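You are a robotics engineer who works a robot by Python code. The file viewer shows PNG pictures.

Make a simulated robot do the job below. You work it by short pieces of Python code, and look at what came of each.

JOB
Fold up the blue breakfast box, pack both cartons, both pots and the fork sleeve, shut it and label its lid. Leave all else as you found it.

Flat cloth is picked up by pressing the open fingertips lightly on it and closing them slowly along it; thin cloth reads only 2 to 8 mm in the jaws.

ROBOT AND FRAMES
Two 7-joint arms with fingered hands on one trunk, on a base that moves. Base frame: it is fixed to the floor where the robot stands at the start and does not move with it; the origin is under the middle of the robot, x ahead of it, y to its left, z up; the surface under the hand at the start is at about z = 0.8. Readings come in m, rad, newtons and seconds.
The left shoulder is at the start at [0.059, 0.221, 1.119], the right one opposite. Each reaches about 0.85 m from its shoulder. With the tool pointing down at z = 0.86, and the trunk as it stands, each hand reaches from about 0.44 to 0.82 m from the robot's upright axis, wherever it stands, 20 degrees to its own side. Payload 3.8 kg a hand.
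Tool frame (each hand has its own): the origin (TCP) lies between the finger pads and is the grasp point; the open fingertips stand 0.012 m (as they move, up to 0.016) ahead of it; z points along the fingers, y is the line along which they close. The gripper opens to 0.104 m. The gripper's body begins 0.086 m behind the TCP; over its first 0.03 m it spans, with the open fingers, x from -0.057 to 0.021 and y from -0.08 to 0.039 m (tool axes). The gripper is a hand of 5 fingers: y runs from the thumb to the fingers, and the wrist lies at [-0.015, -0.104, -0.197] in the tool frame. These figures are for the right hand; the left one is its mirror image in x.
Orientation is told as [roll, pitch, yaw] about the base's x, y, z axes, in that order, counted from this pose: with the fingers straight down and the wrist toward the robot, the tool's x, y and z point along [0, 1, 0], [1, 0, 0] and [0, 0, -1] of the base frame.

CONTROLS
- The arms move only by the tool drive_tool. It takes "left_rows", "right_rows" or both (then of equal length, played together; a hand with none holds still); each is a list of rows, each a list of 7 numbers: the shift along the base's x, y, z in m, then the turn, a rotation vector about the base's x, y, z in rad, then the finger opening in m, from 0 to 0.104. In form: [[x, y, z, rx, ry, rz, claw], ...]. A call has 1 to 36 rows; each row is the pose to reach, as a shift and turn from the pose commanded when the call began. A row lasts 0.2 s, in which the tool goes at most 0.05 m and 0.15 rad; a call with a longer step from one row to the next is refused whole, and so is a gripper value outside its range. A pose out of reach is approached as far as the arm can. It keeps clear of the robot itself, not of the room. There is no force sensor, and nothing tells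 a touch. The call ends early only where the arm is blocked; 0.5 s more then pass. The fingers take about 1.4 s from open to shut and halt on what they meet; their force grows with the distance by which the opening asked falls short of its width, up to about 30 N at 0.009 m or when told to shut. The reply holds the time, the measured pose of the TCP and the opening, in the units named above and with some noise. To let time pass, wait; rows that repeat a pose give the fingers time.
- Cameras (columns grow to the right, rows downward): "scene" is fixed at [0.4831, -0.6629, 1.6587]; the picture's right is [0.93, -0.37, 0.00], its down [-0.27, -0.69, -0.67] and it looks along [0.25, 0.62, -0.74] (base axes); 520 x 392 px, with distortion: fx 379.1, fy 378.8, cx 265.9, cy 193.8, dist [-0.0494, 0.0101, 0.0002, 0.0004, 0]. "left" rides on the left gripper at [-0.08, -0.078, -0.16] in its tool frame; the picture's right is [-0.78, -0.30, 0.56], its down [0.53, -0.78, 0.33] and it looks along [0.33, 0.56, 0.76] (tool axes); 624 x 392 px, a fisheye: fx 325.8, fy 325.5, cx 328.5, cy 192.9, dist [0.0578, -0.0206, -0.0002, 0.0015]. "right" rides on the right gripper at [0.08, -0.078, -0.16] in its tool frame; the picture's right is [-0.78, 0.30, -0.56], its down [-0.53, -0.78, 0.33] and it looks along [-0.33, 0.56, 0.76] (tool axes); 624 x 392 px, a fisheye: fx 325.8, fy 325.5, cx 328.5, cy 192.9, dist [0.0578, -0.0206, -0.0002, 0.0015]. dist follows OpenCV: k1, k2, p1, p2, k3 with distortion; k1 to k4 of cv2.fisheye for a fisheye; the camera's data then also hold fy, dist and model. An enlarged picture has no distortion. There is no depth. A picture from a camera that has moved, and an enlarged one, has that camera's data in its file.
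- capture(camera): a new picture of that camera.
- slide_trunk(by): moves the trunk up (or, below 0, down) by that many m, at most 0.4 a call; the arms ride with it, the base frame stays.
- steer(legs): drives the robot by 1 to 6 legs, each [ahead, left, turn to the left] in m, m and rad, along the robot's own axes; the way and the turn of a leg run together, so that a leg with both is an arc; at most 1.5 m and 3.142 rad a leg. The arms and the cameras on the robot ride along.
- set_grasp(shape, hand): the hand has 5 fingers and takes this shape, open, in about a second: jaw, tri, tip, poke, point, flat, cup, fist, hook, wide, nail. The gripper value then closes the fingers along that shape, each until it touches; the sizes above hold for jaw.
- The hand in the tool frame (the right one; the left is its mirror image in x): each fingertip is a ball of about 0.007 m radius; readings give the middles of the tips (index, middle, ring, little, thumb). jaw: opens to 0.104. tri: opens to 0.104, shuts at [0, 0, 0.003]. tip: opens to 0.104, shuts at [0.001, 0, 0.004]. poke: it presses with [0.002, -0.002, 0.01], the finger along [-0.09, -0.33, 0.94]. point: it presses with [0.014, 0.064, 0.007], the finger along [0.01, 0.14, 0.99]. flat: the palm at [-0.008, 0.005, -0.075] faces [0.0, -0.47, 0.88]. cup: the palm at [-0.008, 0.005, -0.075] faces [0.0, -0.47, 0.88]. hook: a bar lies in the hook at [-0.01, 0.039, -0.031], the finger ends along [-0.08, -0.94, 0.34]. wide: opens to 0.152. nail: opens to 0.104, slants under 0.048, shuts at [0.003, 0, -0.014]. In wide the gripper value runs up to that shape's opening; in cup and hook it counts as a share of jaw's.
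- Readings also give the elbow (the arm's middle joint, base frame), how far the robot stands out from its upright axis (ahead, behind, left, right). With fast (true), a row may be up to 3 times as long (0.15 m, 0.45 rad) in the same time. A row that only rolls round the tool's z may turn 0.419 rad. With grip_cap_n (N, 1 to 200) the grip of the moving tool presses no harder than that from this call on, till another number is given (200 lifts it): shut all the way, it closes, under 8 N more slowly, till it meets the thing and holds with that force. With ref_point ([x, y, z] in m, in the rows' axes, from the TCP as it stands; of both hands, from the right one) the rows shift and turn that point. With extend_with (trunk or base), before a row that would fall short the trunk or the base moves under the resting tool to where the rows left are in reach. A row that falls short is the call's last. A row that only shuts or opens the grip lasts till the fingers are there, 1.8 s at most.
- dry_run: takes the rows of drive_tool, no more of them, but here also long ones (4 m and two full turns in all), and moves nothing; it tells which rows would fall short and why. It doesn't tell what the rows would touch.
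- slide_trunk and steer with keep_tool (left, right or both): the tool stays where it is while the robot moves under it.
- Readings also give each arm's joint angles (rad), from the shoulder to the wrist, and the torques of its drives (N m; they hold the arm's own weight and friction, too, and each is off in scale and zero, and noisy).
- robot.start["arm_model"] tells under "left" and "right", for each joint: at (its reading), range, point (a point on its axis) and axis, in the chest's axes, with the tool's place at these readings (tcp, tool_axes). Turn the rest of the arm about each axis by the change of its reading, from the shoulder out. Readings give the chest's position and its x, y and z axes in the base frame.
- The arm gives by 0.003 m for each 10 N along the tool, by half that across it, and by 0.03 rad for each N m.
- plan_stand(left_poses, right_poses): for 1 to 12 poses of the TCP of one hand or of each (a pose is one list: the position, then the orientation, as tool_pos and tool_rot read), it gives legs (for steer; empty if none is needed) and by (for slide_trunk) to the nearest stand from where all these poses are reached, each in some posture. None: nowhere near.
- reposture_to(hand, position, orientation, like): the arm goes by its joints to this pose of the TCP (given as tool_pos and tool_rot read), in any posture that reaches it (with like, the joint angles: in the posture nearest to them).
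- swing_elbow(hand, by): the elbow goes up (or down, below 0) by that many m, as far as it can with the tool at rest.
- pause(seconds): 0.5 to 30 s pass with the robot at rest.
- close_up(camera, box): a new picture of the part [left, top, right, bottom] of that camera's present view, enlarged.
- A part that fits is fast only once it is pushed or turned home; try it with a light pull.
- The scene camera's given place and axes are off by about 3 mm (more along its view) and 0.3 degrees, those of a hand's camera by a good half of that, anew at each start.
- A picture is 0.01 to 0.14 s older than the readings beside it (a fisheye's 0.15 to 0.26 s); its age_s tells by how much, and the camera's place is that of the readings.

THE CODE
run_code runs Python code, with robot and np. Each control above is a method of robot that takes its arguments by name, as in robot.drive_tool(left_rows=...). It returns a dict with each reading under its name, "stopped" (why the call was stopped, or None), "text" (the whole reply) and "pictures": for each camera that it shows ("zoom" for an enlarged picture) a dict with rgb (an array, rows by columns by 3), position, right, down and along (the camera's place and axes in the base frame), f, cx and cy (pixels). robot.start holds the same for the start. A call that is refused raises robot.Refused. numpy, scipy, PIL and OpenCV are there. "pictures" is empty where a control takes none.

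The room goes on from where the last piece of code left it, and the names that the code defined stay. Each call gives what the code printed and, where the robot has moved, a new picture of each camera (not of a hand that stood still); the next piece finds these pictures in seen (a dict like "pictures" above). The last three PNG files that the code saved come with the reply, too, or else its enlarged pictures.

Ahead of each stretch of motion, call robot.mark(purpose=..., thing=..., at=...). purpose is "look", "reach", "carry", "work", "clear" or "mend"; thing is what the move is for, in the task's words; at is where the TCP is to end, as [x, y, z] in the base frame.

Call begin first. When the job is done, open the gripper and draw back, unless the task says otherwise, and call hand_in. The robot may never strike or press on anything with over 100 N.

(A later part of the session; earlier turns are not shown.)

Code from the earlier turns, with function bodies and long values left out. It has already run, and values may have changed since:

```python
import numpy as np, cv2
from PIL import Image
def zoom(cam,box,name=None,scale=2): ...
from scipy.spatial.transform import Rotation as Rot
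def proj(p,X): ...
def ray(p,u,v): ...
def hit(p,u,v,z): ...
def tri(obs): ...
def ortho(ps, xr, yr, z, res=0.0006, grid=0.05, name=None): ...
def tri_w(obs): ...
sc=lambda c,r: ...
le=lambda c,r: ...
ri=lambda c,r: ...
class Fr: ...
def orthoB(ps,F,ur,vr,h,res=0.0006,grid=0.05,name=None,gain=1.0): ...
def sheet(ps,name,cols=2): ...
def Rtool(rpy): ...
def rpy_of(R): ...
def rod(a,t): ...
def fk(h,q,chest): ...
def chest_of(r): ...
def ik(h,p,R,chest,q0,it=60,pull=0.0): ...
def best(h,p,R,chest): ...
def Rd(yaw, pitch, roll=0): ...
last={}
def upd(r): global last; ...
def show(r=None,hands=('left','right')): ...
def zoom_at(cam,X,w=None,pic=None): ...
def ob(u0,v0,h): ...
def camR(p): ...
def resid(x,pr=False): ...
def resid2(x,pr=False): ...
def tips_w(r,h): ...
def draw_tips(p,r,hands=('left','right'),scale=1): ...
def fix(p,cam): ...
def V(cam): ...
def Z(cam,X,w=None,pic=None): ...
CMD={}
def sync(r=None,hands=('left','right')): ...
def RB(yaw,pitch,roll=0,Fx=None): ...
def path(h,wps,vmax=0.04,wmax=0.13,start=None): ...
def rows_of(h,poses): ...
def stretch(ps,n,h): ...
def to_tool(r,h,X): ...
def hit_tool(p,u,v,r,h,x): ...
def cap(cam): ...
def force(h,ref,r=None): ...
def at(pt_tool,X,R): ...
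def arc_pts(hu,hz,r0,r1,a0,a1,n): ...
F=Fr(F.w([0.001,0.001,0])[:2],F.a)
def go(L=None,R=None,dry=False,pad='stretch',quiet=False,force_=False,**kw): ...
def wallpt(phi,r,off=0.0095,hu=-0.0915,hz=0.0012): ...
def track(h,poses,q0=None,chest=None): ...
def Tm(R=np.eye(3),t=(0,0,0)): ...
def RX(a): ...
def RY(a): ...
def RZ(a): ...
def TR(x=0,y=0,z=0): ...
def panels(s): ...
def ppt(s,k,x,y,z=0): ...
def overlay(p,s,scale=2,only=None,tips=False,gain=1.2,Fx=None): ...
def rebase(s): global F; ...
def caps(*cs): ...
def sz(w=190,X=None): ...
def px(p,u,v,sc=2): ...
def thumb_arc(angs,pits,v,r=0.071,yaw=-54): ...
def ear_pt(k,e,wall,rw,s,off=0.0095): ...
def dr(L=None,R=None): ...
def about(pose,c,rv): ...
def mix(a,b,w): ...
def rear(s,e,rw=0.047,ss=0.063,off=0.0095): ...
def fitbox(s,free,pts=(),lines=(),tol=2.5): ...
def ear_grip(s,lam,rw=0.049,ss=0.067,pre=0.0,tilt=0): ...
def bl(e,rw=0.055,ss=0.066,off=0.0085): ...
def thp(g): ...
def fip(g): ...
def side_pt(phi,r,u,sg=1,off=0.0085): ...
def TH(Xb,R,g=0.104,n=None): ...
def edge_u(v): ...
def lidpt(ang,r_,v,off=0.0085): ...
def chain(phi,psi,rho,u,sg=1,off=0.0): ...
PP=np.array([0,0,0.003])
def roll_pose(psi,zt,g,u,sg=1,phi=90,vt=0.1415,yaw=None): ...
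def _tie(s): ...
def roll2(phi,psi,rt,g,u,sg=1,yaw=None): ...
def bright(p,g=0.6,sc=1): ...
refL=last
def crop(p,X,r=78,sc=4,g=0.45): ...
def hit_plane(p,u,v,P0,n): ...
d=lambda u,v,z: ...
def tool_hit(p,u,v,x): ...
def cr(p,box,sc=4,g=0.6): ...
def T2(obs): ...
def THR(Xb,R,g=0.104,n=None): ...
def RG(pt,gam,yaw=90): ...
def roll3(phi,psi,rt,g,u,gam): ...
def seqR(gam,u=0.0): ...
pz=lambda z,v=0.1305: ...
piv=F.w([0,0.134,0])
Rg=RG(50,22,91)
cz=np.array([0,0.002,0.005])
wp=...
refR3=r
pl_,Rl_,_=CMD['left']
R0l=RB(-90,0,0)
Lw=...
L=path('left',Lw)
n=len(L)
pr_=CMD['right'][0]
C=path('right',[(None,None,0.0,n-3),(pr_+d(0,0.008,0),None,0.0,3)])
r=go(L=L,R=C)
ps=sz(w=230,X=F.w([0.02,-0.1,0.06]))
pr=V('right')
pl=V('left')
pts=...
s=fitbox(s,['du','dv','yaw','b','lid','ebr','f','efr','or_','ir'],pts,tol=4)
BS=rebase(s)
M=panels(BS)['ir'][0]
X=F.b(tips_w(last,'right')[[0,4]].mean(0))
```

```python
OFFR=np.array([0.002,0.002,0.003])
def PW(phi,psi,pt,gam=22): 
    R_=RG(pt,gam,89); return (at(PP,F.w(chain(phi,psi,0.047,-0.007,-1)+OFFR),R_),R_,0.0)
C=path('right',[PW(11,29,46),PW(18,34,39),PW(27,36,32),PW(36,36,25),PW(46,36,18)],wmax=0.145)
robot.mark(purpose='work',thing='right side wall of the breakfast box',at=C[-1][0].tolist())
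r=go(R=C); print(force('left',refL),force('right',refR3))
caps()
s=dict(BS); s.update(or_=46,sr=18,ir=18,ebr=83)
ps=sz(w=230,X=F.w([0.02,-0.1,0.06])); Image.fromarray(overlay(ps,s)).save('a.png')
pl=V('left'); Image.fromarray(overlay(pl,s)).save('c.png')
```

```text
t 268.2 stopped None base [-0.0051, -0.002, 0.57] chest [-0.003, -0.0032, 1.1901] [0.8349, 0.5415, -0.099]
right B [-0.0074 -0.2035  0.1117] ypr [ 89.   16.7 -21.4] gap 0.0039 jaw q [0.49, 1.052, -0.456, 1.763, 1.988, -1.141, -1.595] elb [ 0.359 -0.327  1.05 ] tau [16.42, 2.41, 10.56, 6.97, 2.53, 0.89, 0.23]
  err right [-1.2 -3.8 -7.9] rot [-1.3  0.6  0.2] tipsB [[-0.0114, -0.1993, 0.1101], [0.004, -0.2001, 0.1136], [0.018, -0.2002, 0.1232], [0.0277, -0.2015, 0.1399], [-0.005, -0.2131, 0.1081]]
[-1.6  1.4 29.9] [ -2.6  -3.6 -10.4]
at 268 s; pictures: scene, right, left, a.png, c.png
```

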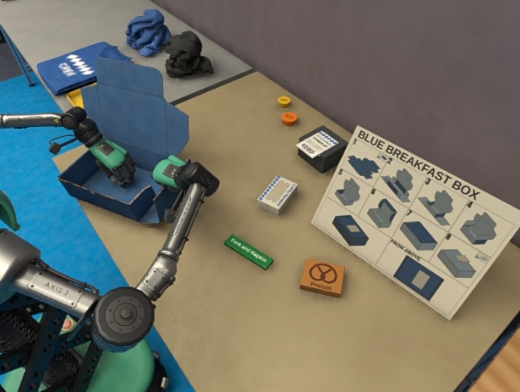

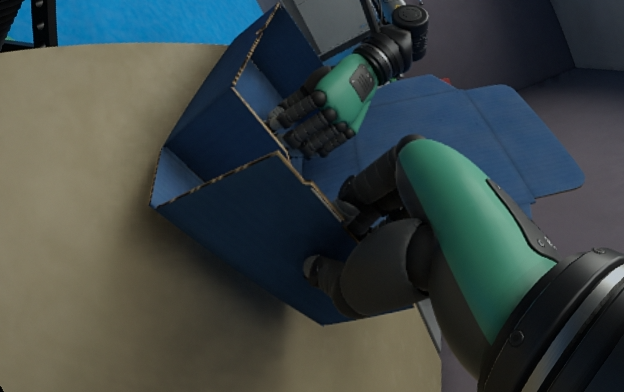

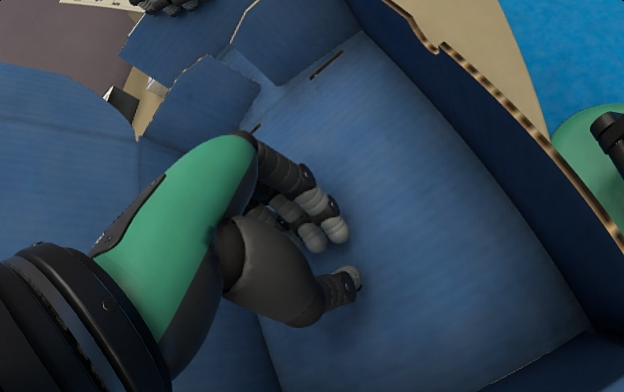

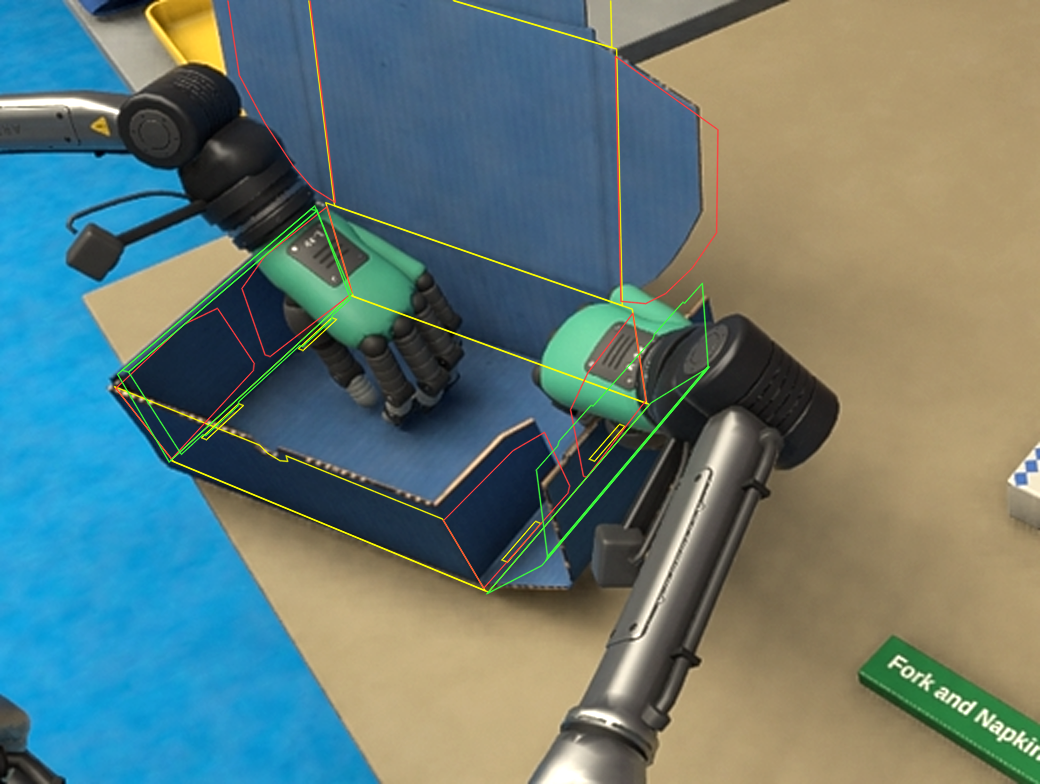

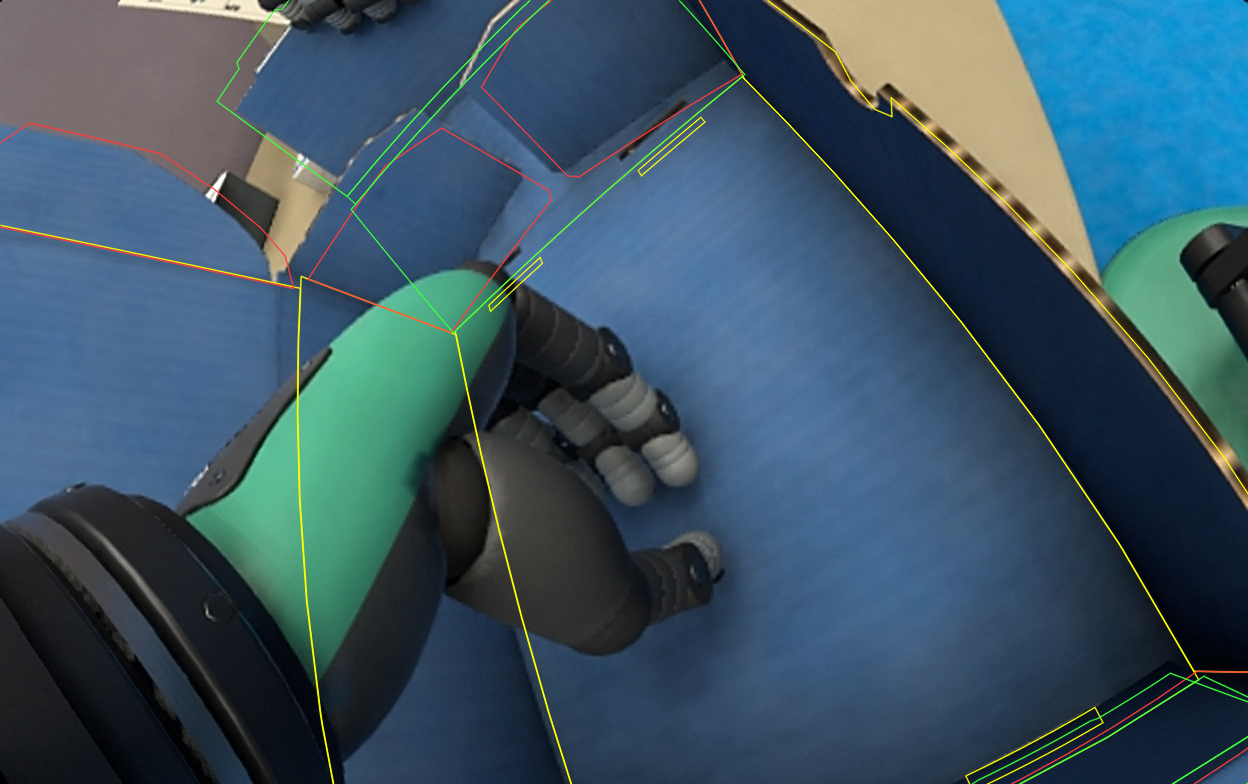

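```python
C=path('right',[PW(33,36,25),PW(23,36,32),PW(14,36,38)],wmax=0.145)
Lw=[(None,None,None,2),TH([0.008,0.044,0.028],RB(-92,7),0.04),TH([0.012,0.03,0.045],RB(-91,15),0.065),TH([0.015,-0.005,0.05],RB(-90,23),0.09),TH([0.018,-0.04,0.048],RB(-90,30),0.1),TH([0.018,-0.069,0.044],RB(-90,30),0.1),TH([0.018,-0.071,0.017],RB(-90,28),0.1,2)]
L=path('left',Lw,wmax=0.148)
robot.mark(purpose='mend',thing='back-right ear of the breakfast box',at=L[-1][0].tolist())
r=go(L=L,R=C,pad='hold'); print(force('right',refR3))
caps()
s=dict(BS); s.update(or_=14,sr=18,ir=18)
ps=sz(w=170,X=F.w([0.02,-0.1,0.06])); Image.fromarray(overlay(ps,s)).save('a.png')
pl=V('left'); Image.fromarray(overlay(pl,s)).save('c.png')
pr=V('right'); Image.fromarray(overlay(pr,s)).save('b.png')
```

```text
t 270.7 stopped None base [-0.0051, -0.0019, 0.57] chest [-0.0007, -0.0009, 1.1894] [0.8345, 0.5415, -0.1018]
left B [ 0.0189 -0.1199  0.0431] ypr [-89.9  28.2   0.2] gap 0.0946 jaw q [0.789, 0.368, -1.021, 1.492, -1.606, 0.682, 2.255] elb [0.028 0.38  0.977] tau [9.01, -1.97, 5.84, 4.23, 0.29, -0.88, -0.18]
right B [-0.0075 -0.2517  0.0657] ypr [ 89.1  37.7 -21.9] gap 0.001 jaw q [0.426, 0.883, -0.365, 1.297, 2.302, -1.398, -1.972] elb [ 0.348 -0.302  1.012] tau [12.44, 5.5, 6.67, 3.45, 0.79, -0.05, -0.01]
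  err left [ 0.5  0.3 -2.3] rot [-0.2 -0.2  0.2] tipsB [[0.0123, -0.171, 0.0673], [0.0296, -0.172, 0.0661], [0.0467, -0.1692, 0.0696], [0.0618, -0.1597, 0.0847], [0.0191, -0.0705, 0.0142]]
  err right [-1.4 -1.7 -0.3] rot [-0.3  0.   0.1] tipsB [[-0.0105, -0.2438, 0.0664], [0.0038, -0.2493, 0.0688], [0.0163, -0.2583, 0.0775], [0.0268, -0.2659, 0.0898], [-0.0068, -0.2558, 0.0598]]
[-0.3  1.8 -0.6]
at 271 s; pictures: scene, right, left, a.png, c.png, b.png
```

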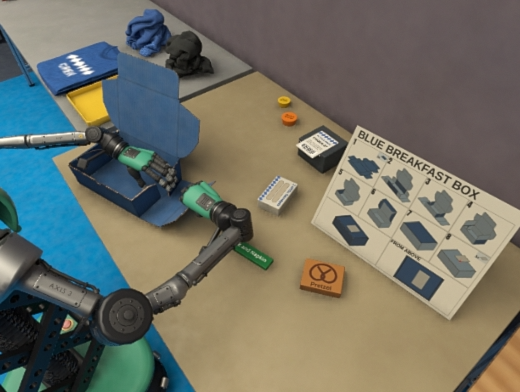

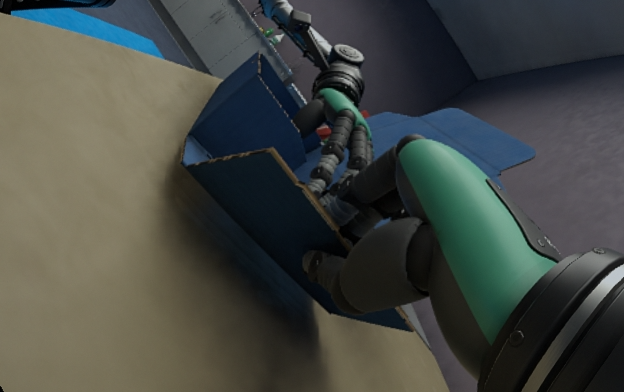

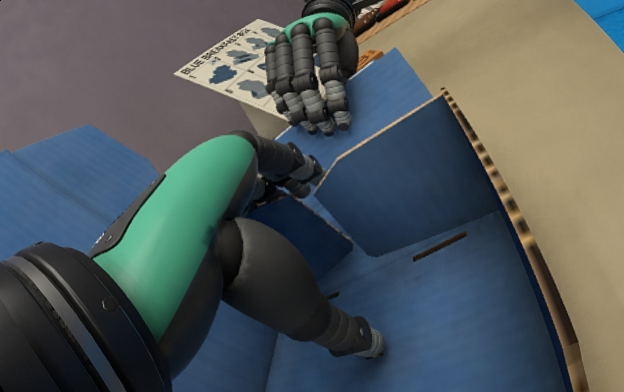

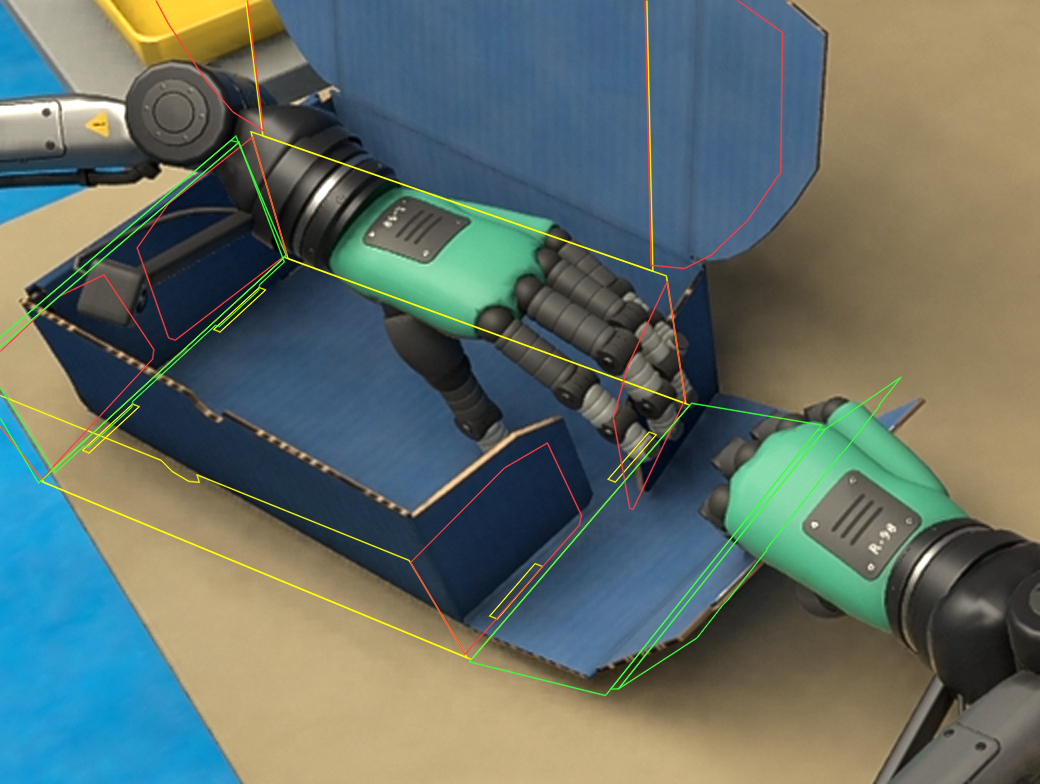

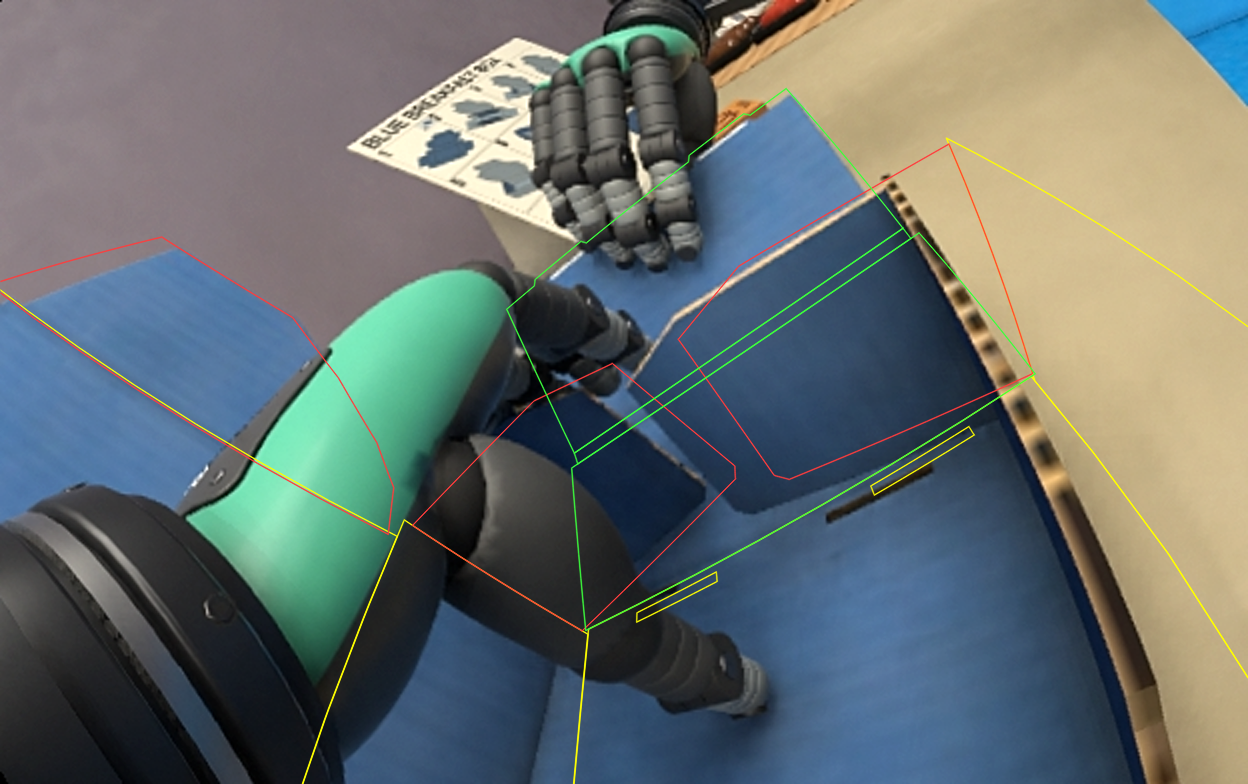

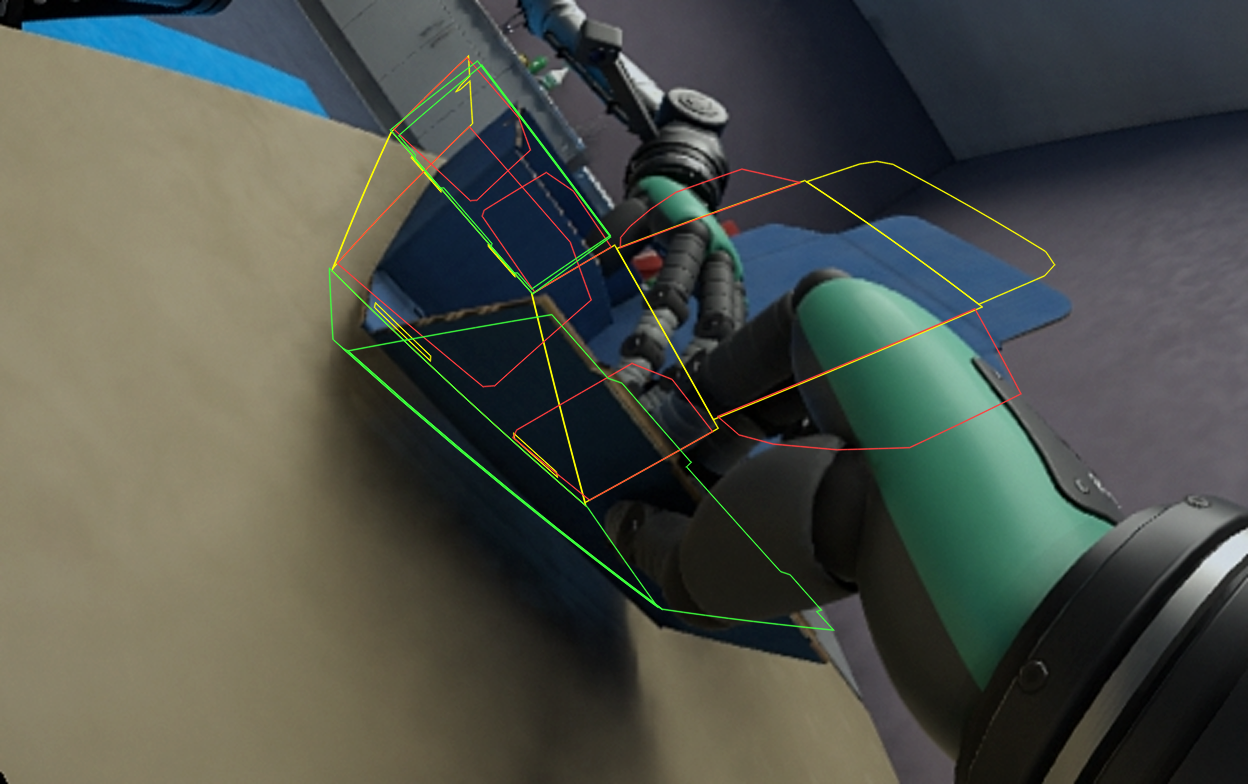

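```python
s.update(du=0.03,yaw=-7)
pts=[px(ps,678,640)+('ir',0.082,-0.086),px(ps,920,400)+('ir',0.082,0.086),px(ps,718,394)+('base',0.0915,-0.133),px(ps,828,34)+('dr',0.148,-0.075),px(ps,821,168)+('dr',0.078,-0.075),
     px(ps,649,491)+('ebr',0.005,-0.0865),px(ps,559,419)+('efr',0.066,0.0875),px(ps,411,517)+('f',0.0822,0.1305),px(ps,22,300)+('f',0.0822,-0.1305),px(ps,588,675)+('or_',0.0845,-0.093),px(ps,463,622)+('base',-0.0915,-0.133),
     px(pr,542,297)+('ir',0.082,-0.086),px(pr,826,661)+('ir',0.082,0.086),px(pl,675,318)+('efr',0.066,0.0875),px(pl,887,178)+('f',0.0822,0.1305),px(pl,704,492)+('ebr',0.005,-0.0865),px(pl,827,517)+('base',-0.0305,-0.127)]
s=fitbox(s,['du','dv','dz','rol','pit','yaw','b','lid','ebr','f','efr','or_','ir'],pts,tol=4)
Image.fromarray(overlay(ps,s)).save('a.png'); Image.fromarray(overlay(pl,s)).save('c.png')
F1=F; BS=rebase(s); show(); print(F.b(tips_w(last,'left')).round(4))
M=panels(BS)['ir'][0]; X=F.b(tips_w(last,'right')[[0,4]].mean(0)); print(X,(np.linalg.inv(M)@np.r_[X,1])[:3], F.b(CMD['right'][0]+CMD['right'][1]@PP))
print(ppt(BS,'ebr',0.066,-0.0875),ppt(BS,'ebr',0.077,-0.062))
```

```text
{'du': np.float64(0.032), 'dv': np.float64(0.0005), 'dz': np.float64(0.0024), 'rol': np.float64(0.2), 'pit': np.float64(-1.7), 'yaw': np.float64(-7.5), 'b': np.float64(84.5), 'lid': np.float64(-10.6), 'ebr': np.float64(72.0), 'f': np.float64(81.3), 'efr': np.float64(76.7), 'or_': np.float64(11.2), 'ir': np.float64(18.5)} rms mm 2.23
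residuals [ 2.3  1.   1.5  1.1  1.9  1.7  6.8  4.4  2.5  0.7  1.5  1.9  1.4 10.9
  5.2  3.2  1.5]
Traceback (most recent call last):
  File "code123", line 6, in <module>
    s=fitbox(s,['du','dv','dz','rol','pit','yaw','b','lid','ebr','f','efr','or_','ir'],pts,tol=4)
  File "code52", line 6, in fitbox
    if e and max(e)>2*tol+1: print('residuals',np.round(e,1)); raise RuntimeError('poor fit')
                                                               ^^^^^^^^^^^^^^^^^^^^^^^^^^^^^^
RuntimeError: poor fit
at 271 s; pictures: none, as the robot has not moved
```

```python
pts[13]=px(pl,675,318)+('efr',0.077,0.062)
s=fitbox(s,['du','dv','dz','rol','pit','yaw','b','lid','ebr','f','efr','or_','ir'],pts,tol=4)
Image.fromarray(overlay(ps,s)).save('a.png'); Image.fromarray(overlay(pl,s)).save('c.png')
F1=F; BS=rebase(s); show(); print(F.b(tips_w(last,'left')).round(4))
M=panels(BS)['ir'][0]; X=F.b(tips_w(last,'right')[[0,4]].mean(0)); print(X,(np.linalg.inv(M)@np.r_[X,1])[:3], F.b(CMD['right'][0]+CMD['right'][1]@PP))
print(ppt(BS,'ebr',0.066,-0.0875),ppt(BS,'ebr',0.077,-0.062))
```

```text
{'du': np.float64(0.0303), 'dv': np.float64(0.001), 'dz': np.float64(0.0019), 'rol': np.float64(0.3), 'pit': np.float64(-1.5), 'yaw': np.float64(-6.9), 'b': np.float64(83.9), 'lid': np.float64(-10.2), 'ebr': np.float64(71.7), 'f': np.float64(85.0), 'efr': np.float64(86.4), 'or_': np.float64(12.0), 'ir': np.float64(17.5)} rms mm 0.97
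t 270.7 stopped None base [-0.0051, -0.0019, 0.57] chest [-0.0007, -0.0009, 1.1894] [0.8345, 0.5415, -0.1018]
left B [ 0.0033 -0.1215  0.0431] ypr [-82.9  28.2   0.2] gap 0.0946 jaw q [0.789, 0.368, -1.021, 1.492, -1.606, 0.682, 2.255] elb [0.028 0.38  0.977] tau [9.01, -1.97, 5.84, 4.23, 0.29, -0.88, -0.18]
right B [-0.007  -0.2555  0.0657] ypr [ 96.   37.7 -21.9] gap 0.001 jaw q [0.426, 0.883, -0.365, 1.297, 2.302, -1.398, -1.972] elb [ 0.348 -0.302  1.012] tau [12.44, 5.5, 6.67, 3.45, 0.79, -0.05, -0.01]
[[ 0.0029 -0.1729  0.0673]
 [ 0.0202 -0.1719  0.0661]
 [ 0.0368 -0.167   0.0696]
 [ 0.0506 -0.1558  0.0847]
 [-0.0025 -0.0724  0.0142]]
[-0.00839385 -0.25371866  0.06308736] [ 0.05189567 -0.01000309  0.00349333] [-0.00494779 -0.25177589  0.063826  ]
[ 0.01781632 -0.15832001  0.07621179] [ 0.04327482 -0.15037165  0.08395374]
at 271 s; pictures: a.png, c.png
```

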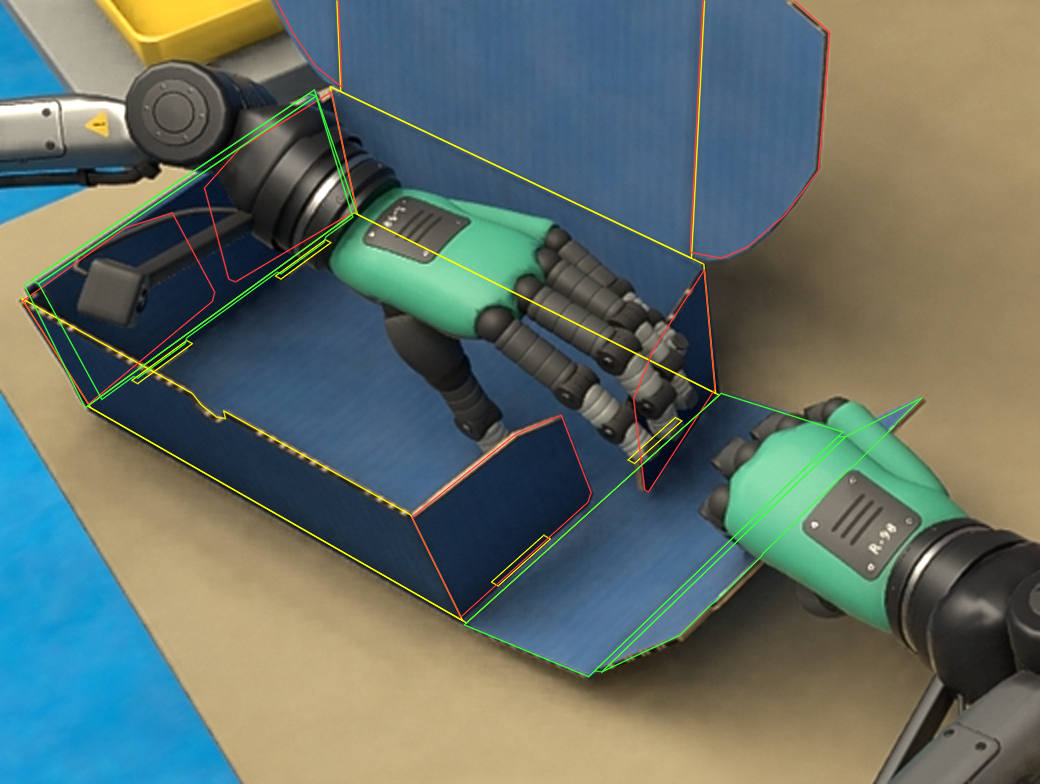

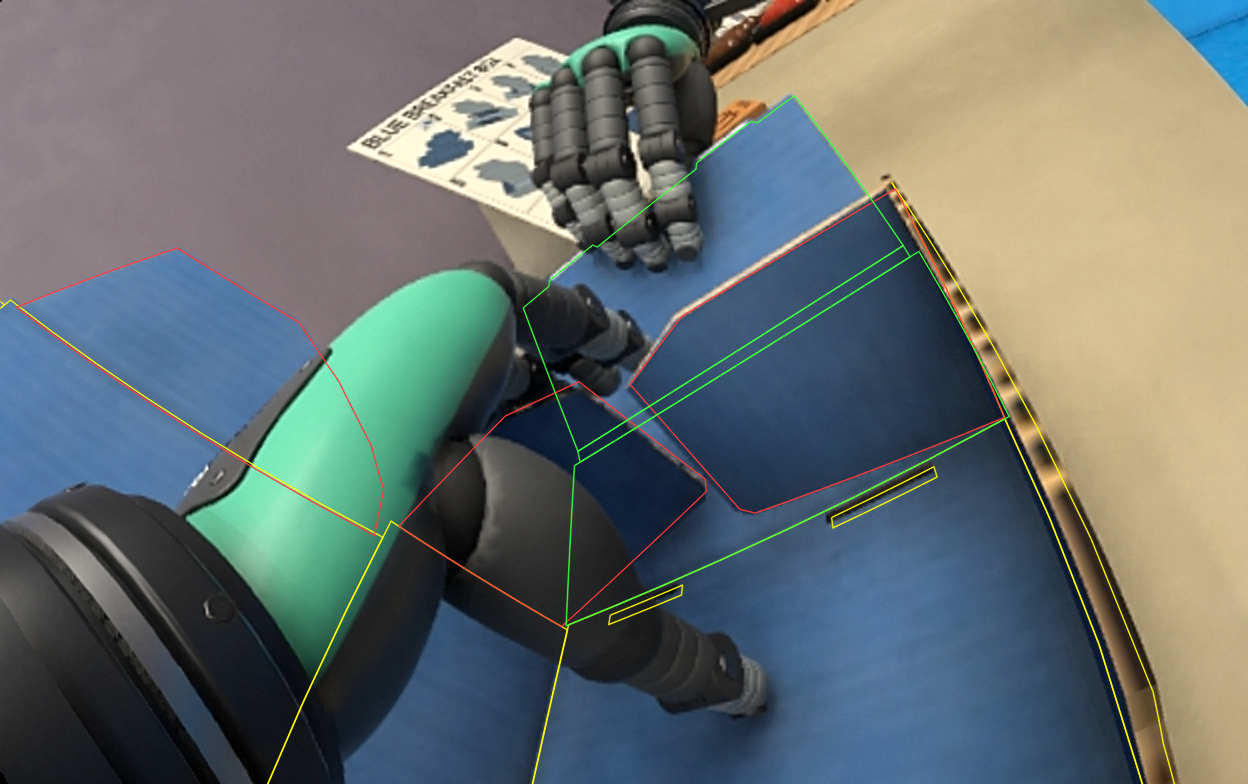

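```python
BS.update(dz=0,rol=0,pit=0)
Lw=[TH([0.012,-0.062,0.018],RB(-86,28),0.1),TH([0.018,-0.038,0.016],RB(-89,28),0.1),TH([0.018,-0.036,-0.002],RB(-89,28),0.1,2)]
L=path('left',Lw,wmax=0.148)
robot.mark(purpose='mend',thing='back-right ear of the breakfast box',at=L[-1][0].tolist())
r=go(L=L); print(force('left',refL))
Rbase=CMD['right'][1].copy()
def PW(phi,psi,pt):
    R_=Rot.from_rotvec(F.R[:,0]*np.radians(pt-38)).as_matrix()@Rbase; return (at(PP,F.w(chain(phi,psi,0.050,-0.008,-1)+OFFR),R_),R_,0.0)
C=path('right',[PW(23,32,32),PW(34,30,25),PW(45,27,19)],wmax=0.145)
robot.mark(purpose='work',thing='right side wall of the breakfast box',at=C[-1][0].tolist())
r=go(R=C); print(force('left',refL),force('right',refR3))
caps()
s=dict(BS); s.update(or_=45,sr=13,ir=13,ebr=89)
ps=sz(w=170,X=F.w([0.0,-0.1,0.06])); Image.fromarray(overlay(ps,s)).save('a.png')
pl=V('left'); Image.fromarray(overlay(pl,s)).save('c.png')
pr=V('right'); Image.fromarray(overlay(pr,s)).save('b.png')
```

```text
t 272.0 stopped None base [-0.0051, -0.0019, 0.57] chest [-0.0025, -0.0004, 1.1892] [0.8347, 0.5418, -0.0993]
left B [ 0.021  -0.085   0.0384] ypr [-89.1  27.3   1. ] gap 0.0948 jaw q [0.815, 0.379, -0.96, 1.375, -1.428, 0.846, 2.012] elb [0.03  0.385 0.985] tau [2.1, 2.61, -2.23, -3.15, -2.09, 0.48, -0.54]
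  err left [ 1.8  0.2 12. ] rot [ 0.7 -0.9  0.4] tipsB [[0.0161, -0.1367, 0.0618], [0.0326, -0.1373, 0.0607], [0.0495, -0.1341, 0.0645], [0.0634, -0.1266, 0.0836], [0.0193, -0.0385, 0.0117]]
[ 2.5 -2.  18.8]
t 273.1 stopped None base [-0.0051, -0.0018, 0.57] chest [-0.0023, -0.0003, 1.1886] [0.8346, 0.5417, -0.0999]
right B [-0.0068 -0.2116  0.1181] ypr [ 94.8  18.8 -20.2] gap 0.0006 jaw q [0.515, 1.049, -0.461, 1.719, 2.037, -1.161, -1.599] elb [ 0.362 -0.322  1.052] tau [11.76, 5.12, 8.38, 3.87, 1.15, -0.38, 0.12]
  err right [ 0.1 -1.3 -1.2] rot [-0.3 -0.3 -0.2] tipsB [[-0.0107, -0.2043, 0.1163], [0.0048, -0.2076, 0.121], [0.0174, -0.21, 0.1298], [0.0288, -0.2135, 0.1443], [-0.0053, -0.2171, 0.1145]]
[ 2.8 -0.3 17.7] [ 1.6  1.9 -3.4]
at 275 s; pictures: scene, right, left, a.png, c.png, b.png
```

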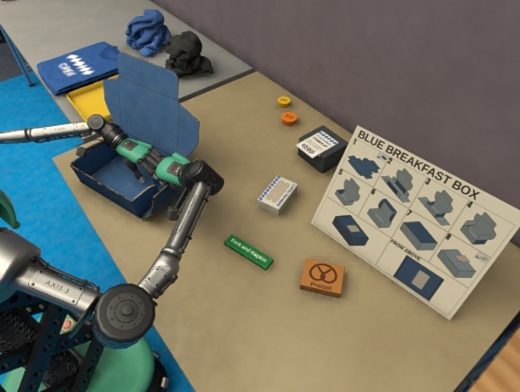

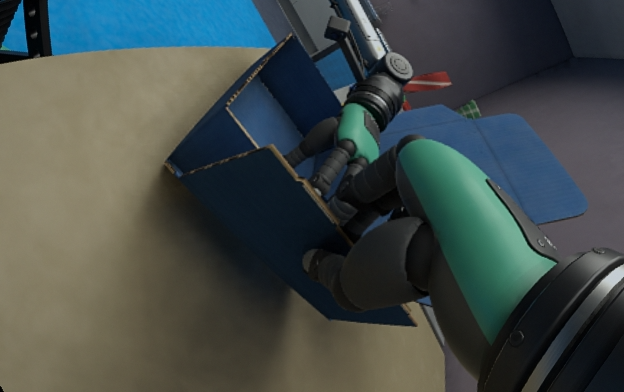

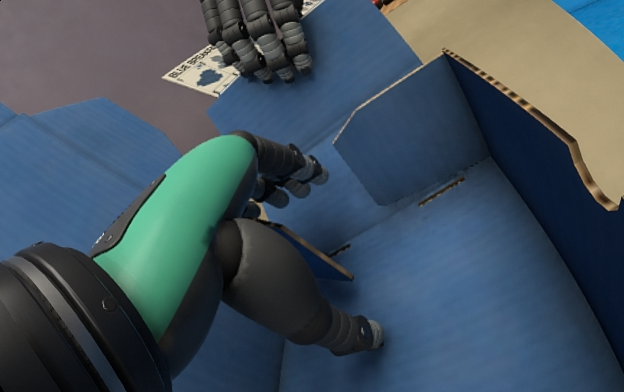

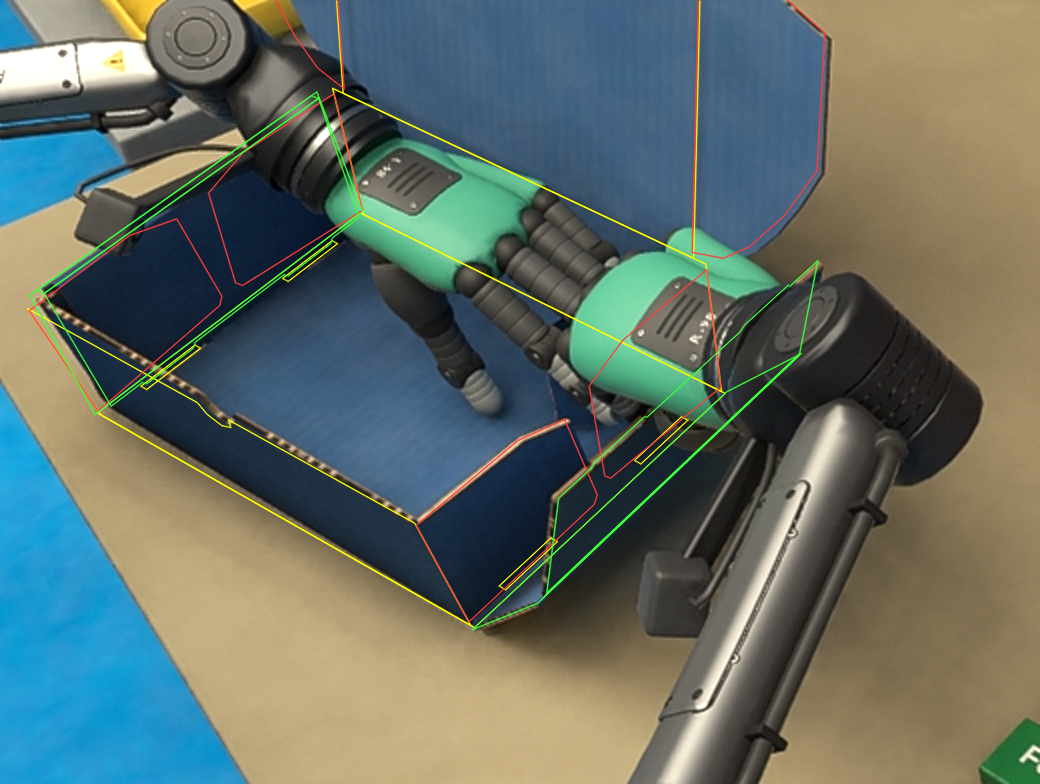

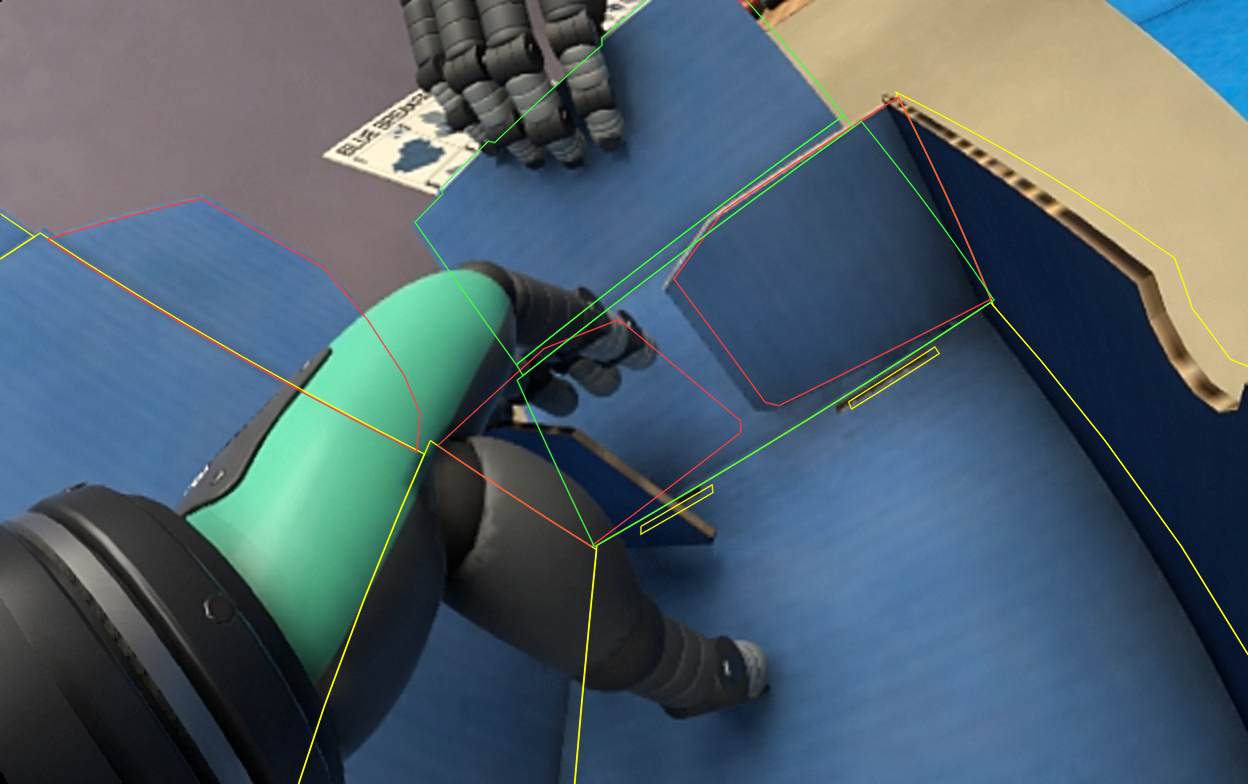

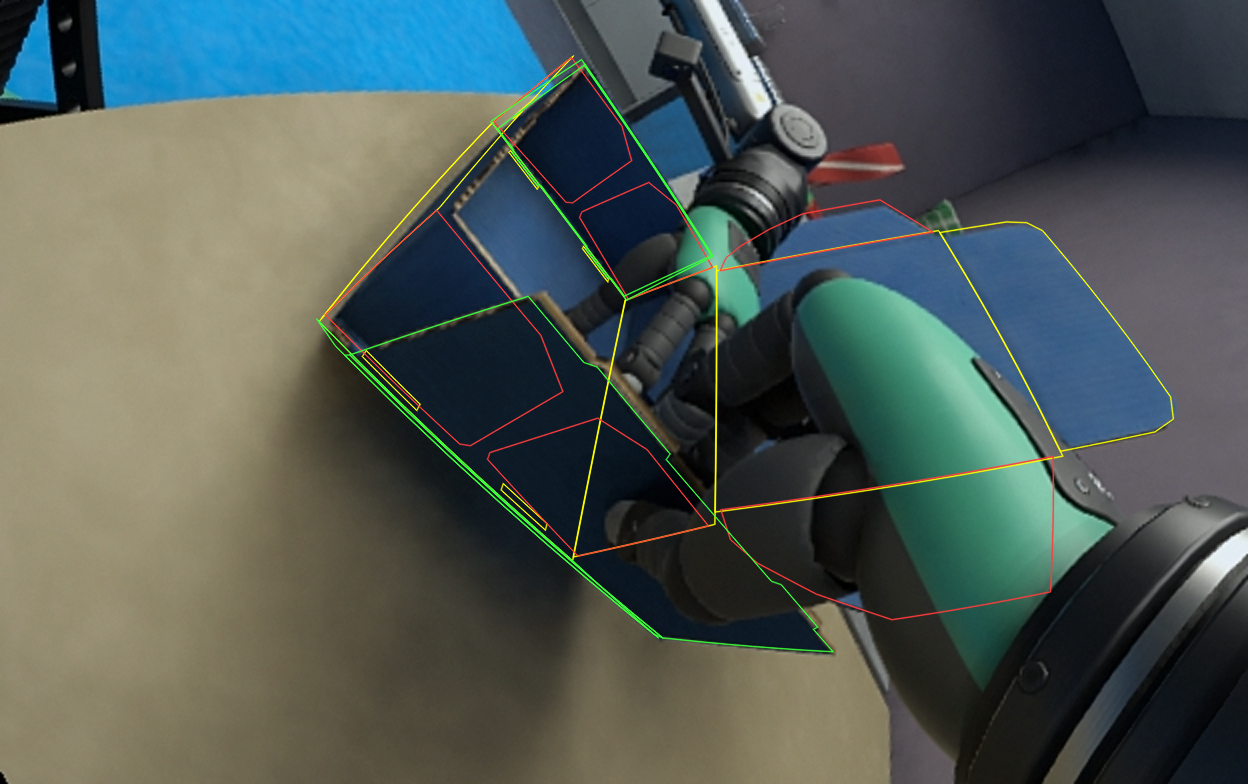

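```python
C1=path('right',[PW(56,24,14),PW(66,21,11),PW(75,18,9)],wmax=0.145)
wp=[]
for v,z,pt,g in ((-0.172,0.138,12,0.014),(-0.19,0.136,18,0.028),(-0.215,0.13,25,0.042),(-0.24,0.128,33,0.056),(-0.265,0.128,41,0.06),(-0.288,0.12,49,0.06),(-0.298,0.10,56,0.06)):
    wp.append(TH(np.array([-0.008,v,z])+OFFR,RG(pt,21,92),g))
C2=path('right',wp,start=C1[-1],wmax=0.148)
robot.mark(purpose='work',thing='right side wall of the breakfast box',at=C1[-1][0].tolist())
n=len(C1)+4
Lw=[(None,None,None,n),TH([0.018,-0.04,0.015],RB(-89,28),0.104,1),TH([0.014,-0.045,0.045],RB(-89,28),0.104,1),TH([0.008,-0.02,0.06],RB(-90,24),0.1,1),TH([0.0,0.02,0.06],RB(-90,16),0.085,1),TH([-0.005,0.05,0.055],RB(-90,8),0.07,1),TH([-0.005,0.058,0.035],RB(-90,0),0.055,1),TH([-0.005,0.058,0.02],RB(-90,0),0.042,1),TH([-0.005,0.058,0.015],RB(-90,0),0.042,1),TH([-0.005,0.058,-0.002],RB(-90,0),0.042,2)]
L=path('left',Lw,wmax=0.148)
r=go(L=L,R=C1+C2,pad='hold'); print(force('left',refL))
caps()
s=dict(BS); s.update(or_=42,sr=13,ir=13,ebr=82)
ps=sz(w=190,X=F.w([0.0,-0.1,0.06])); Image.fromarray(overlay(ps,s)).save('a.png')
pl=V('left'); Image.fromarray(overlay(pl,s)).save('c.png')
pr=V('right'); Image.fromarray(overlay(pr,s)).save('b.png')
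```

```text
t 281.6 stopped None base [-0.0051, -0.0019, 0.57] chest [-0.0032, -0.0017, 1.1899] [0.8348, 0.5416, -0.0986]
left B [-0.0043  0.0265  0.0155] ypr [-89.5   0.2   0.7] gap 0.0405 jaw q [0.955, 0.62, -1.14, 1.618, -1.724, 1.049, 2.4] elb [-1.000e-03  4.370e-01  1.029e+00] tau [0.6, 3.41, -2.82, -3.05, -1.79, 1.51, -0.71]
right B [-0.0094 -0.2775  0.132 ] ypr [ 92.   55.7 -20.9] gap 0.0591 jaw q [0.382, 0.833, -0.195, 1.23, 2.506, -1.511, -1.866] elb [ 0.341 -0.298  1.003] tau [11.47, 5.97, 6.06, 3.97, 0.79, -0.07, 0.01]
  err left [ 0.3 -3.7 15.5] rot [-0.2 -0.7  0.5] tipsB [[-0.0099, 0.0008, 0.0116], [0.0074, 0.0, 0.0115], [0.0236, -0.0021, 0.0155], [0.0378, -0.0042, 0.0282], [-0.0051, 0.053, 0.0123]]
  err right [-1.6 -0.6 -2.5] rot [-0.3  0.1  0.1] tipsB [[-0.0144, -0.2524, 0.1591], [0.0016, -0.2565, 0.162], [0.0158, -0.263, 0.1693], [0.0254, -0.2754, 0.1794], [-0.0079, -0.2975, 0.0998]]
[ 1.8 -8.2 21.1]
at 282 s; pictures: scene, right, left, a.png, c.png, b.png
```

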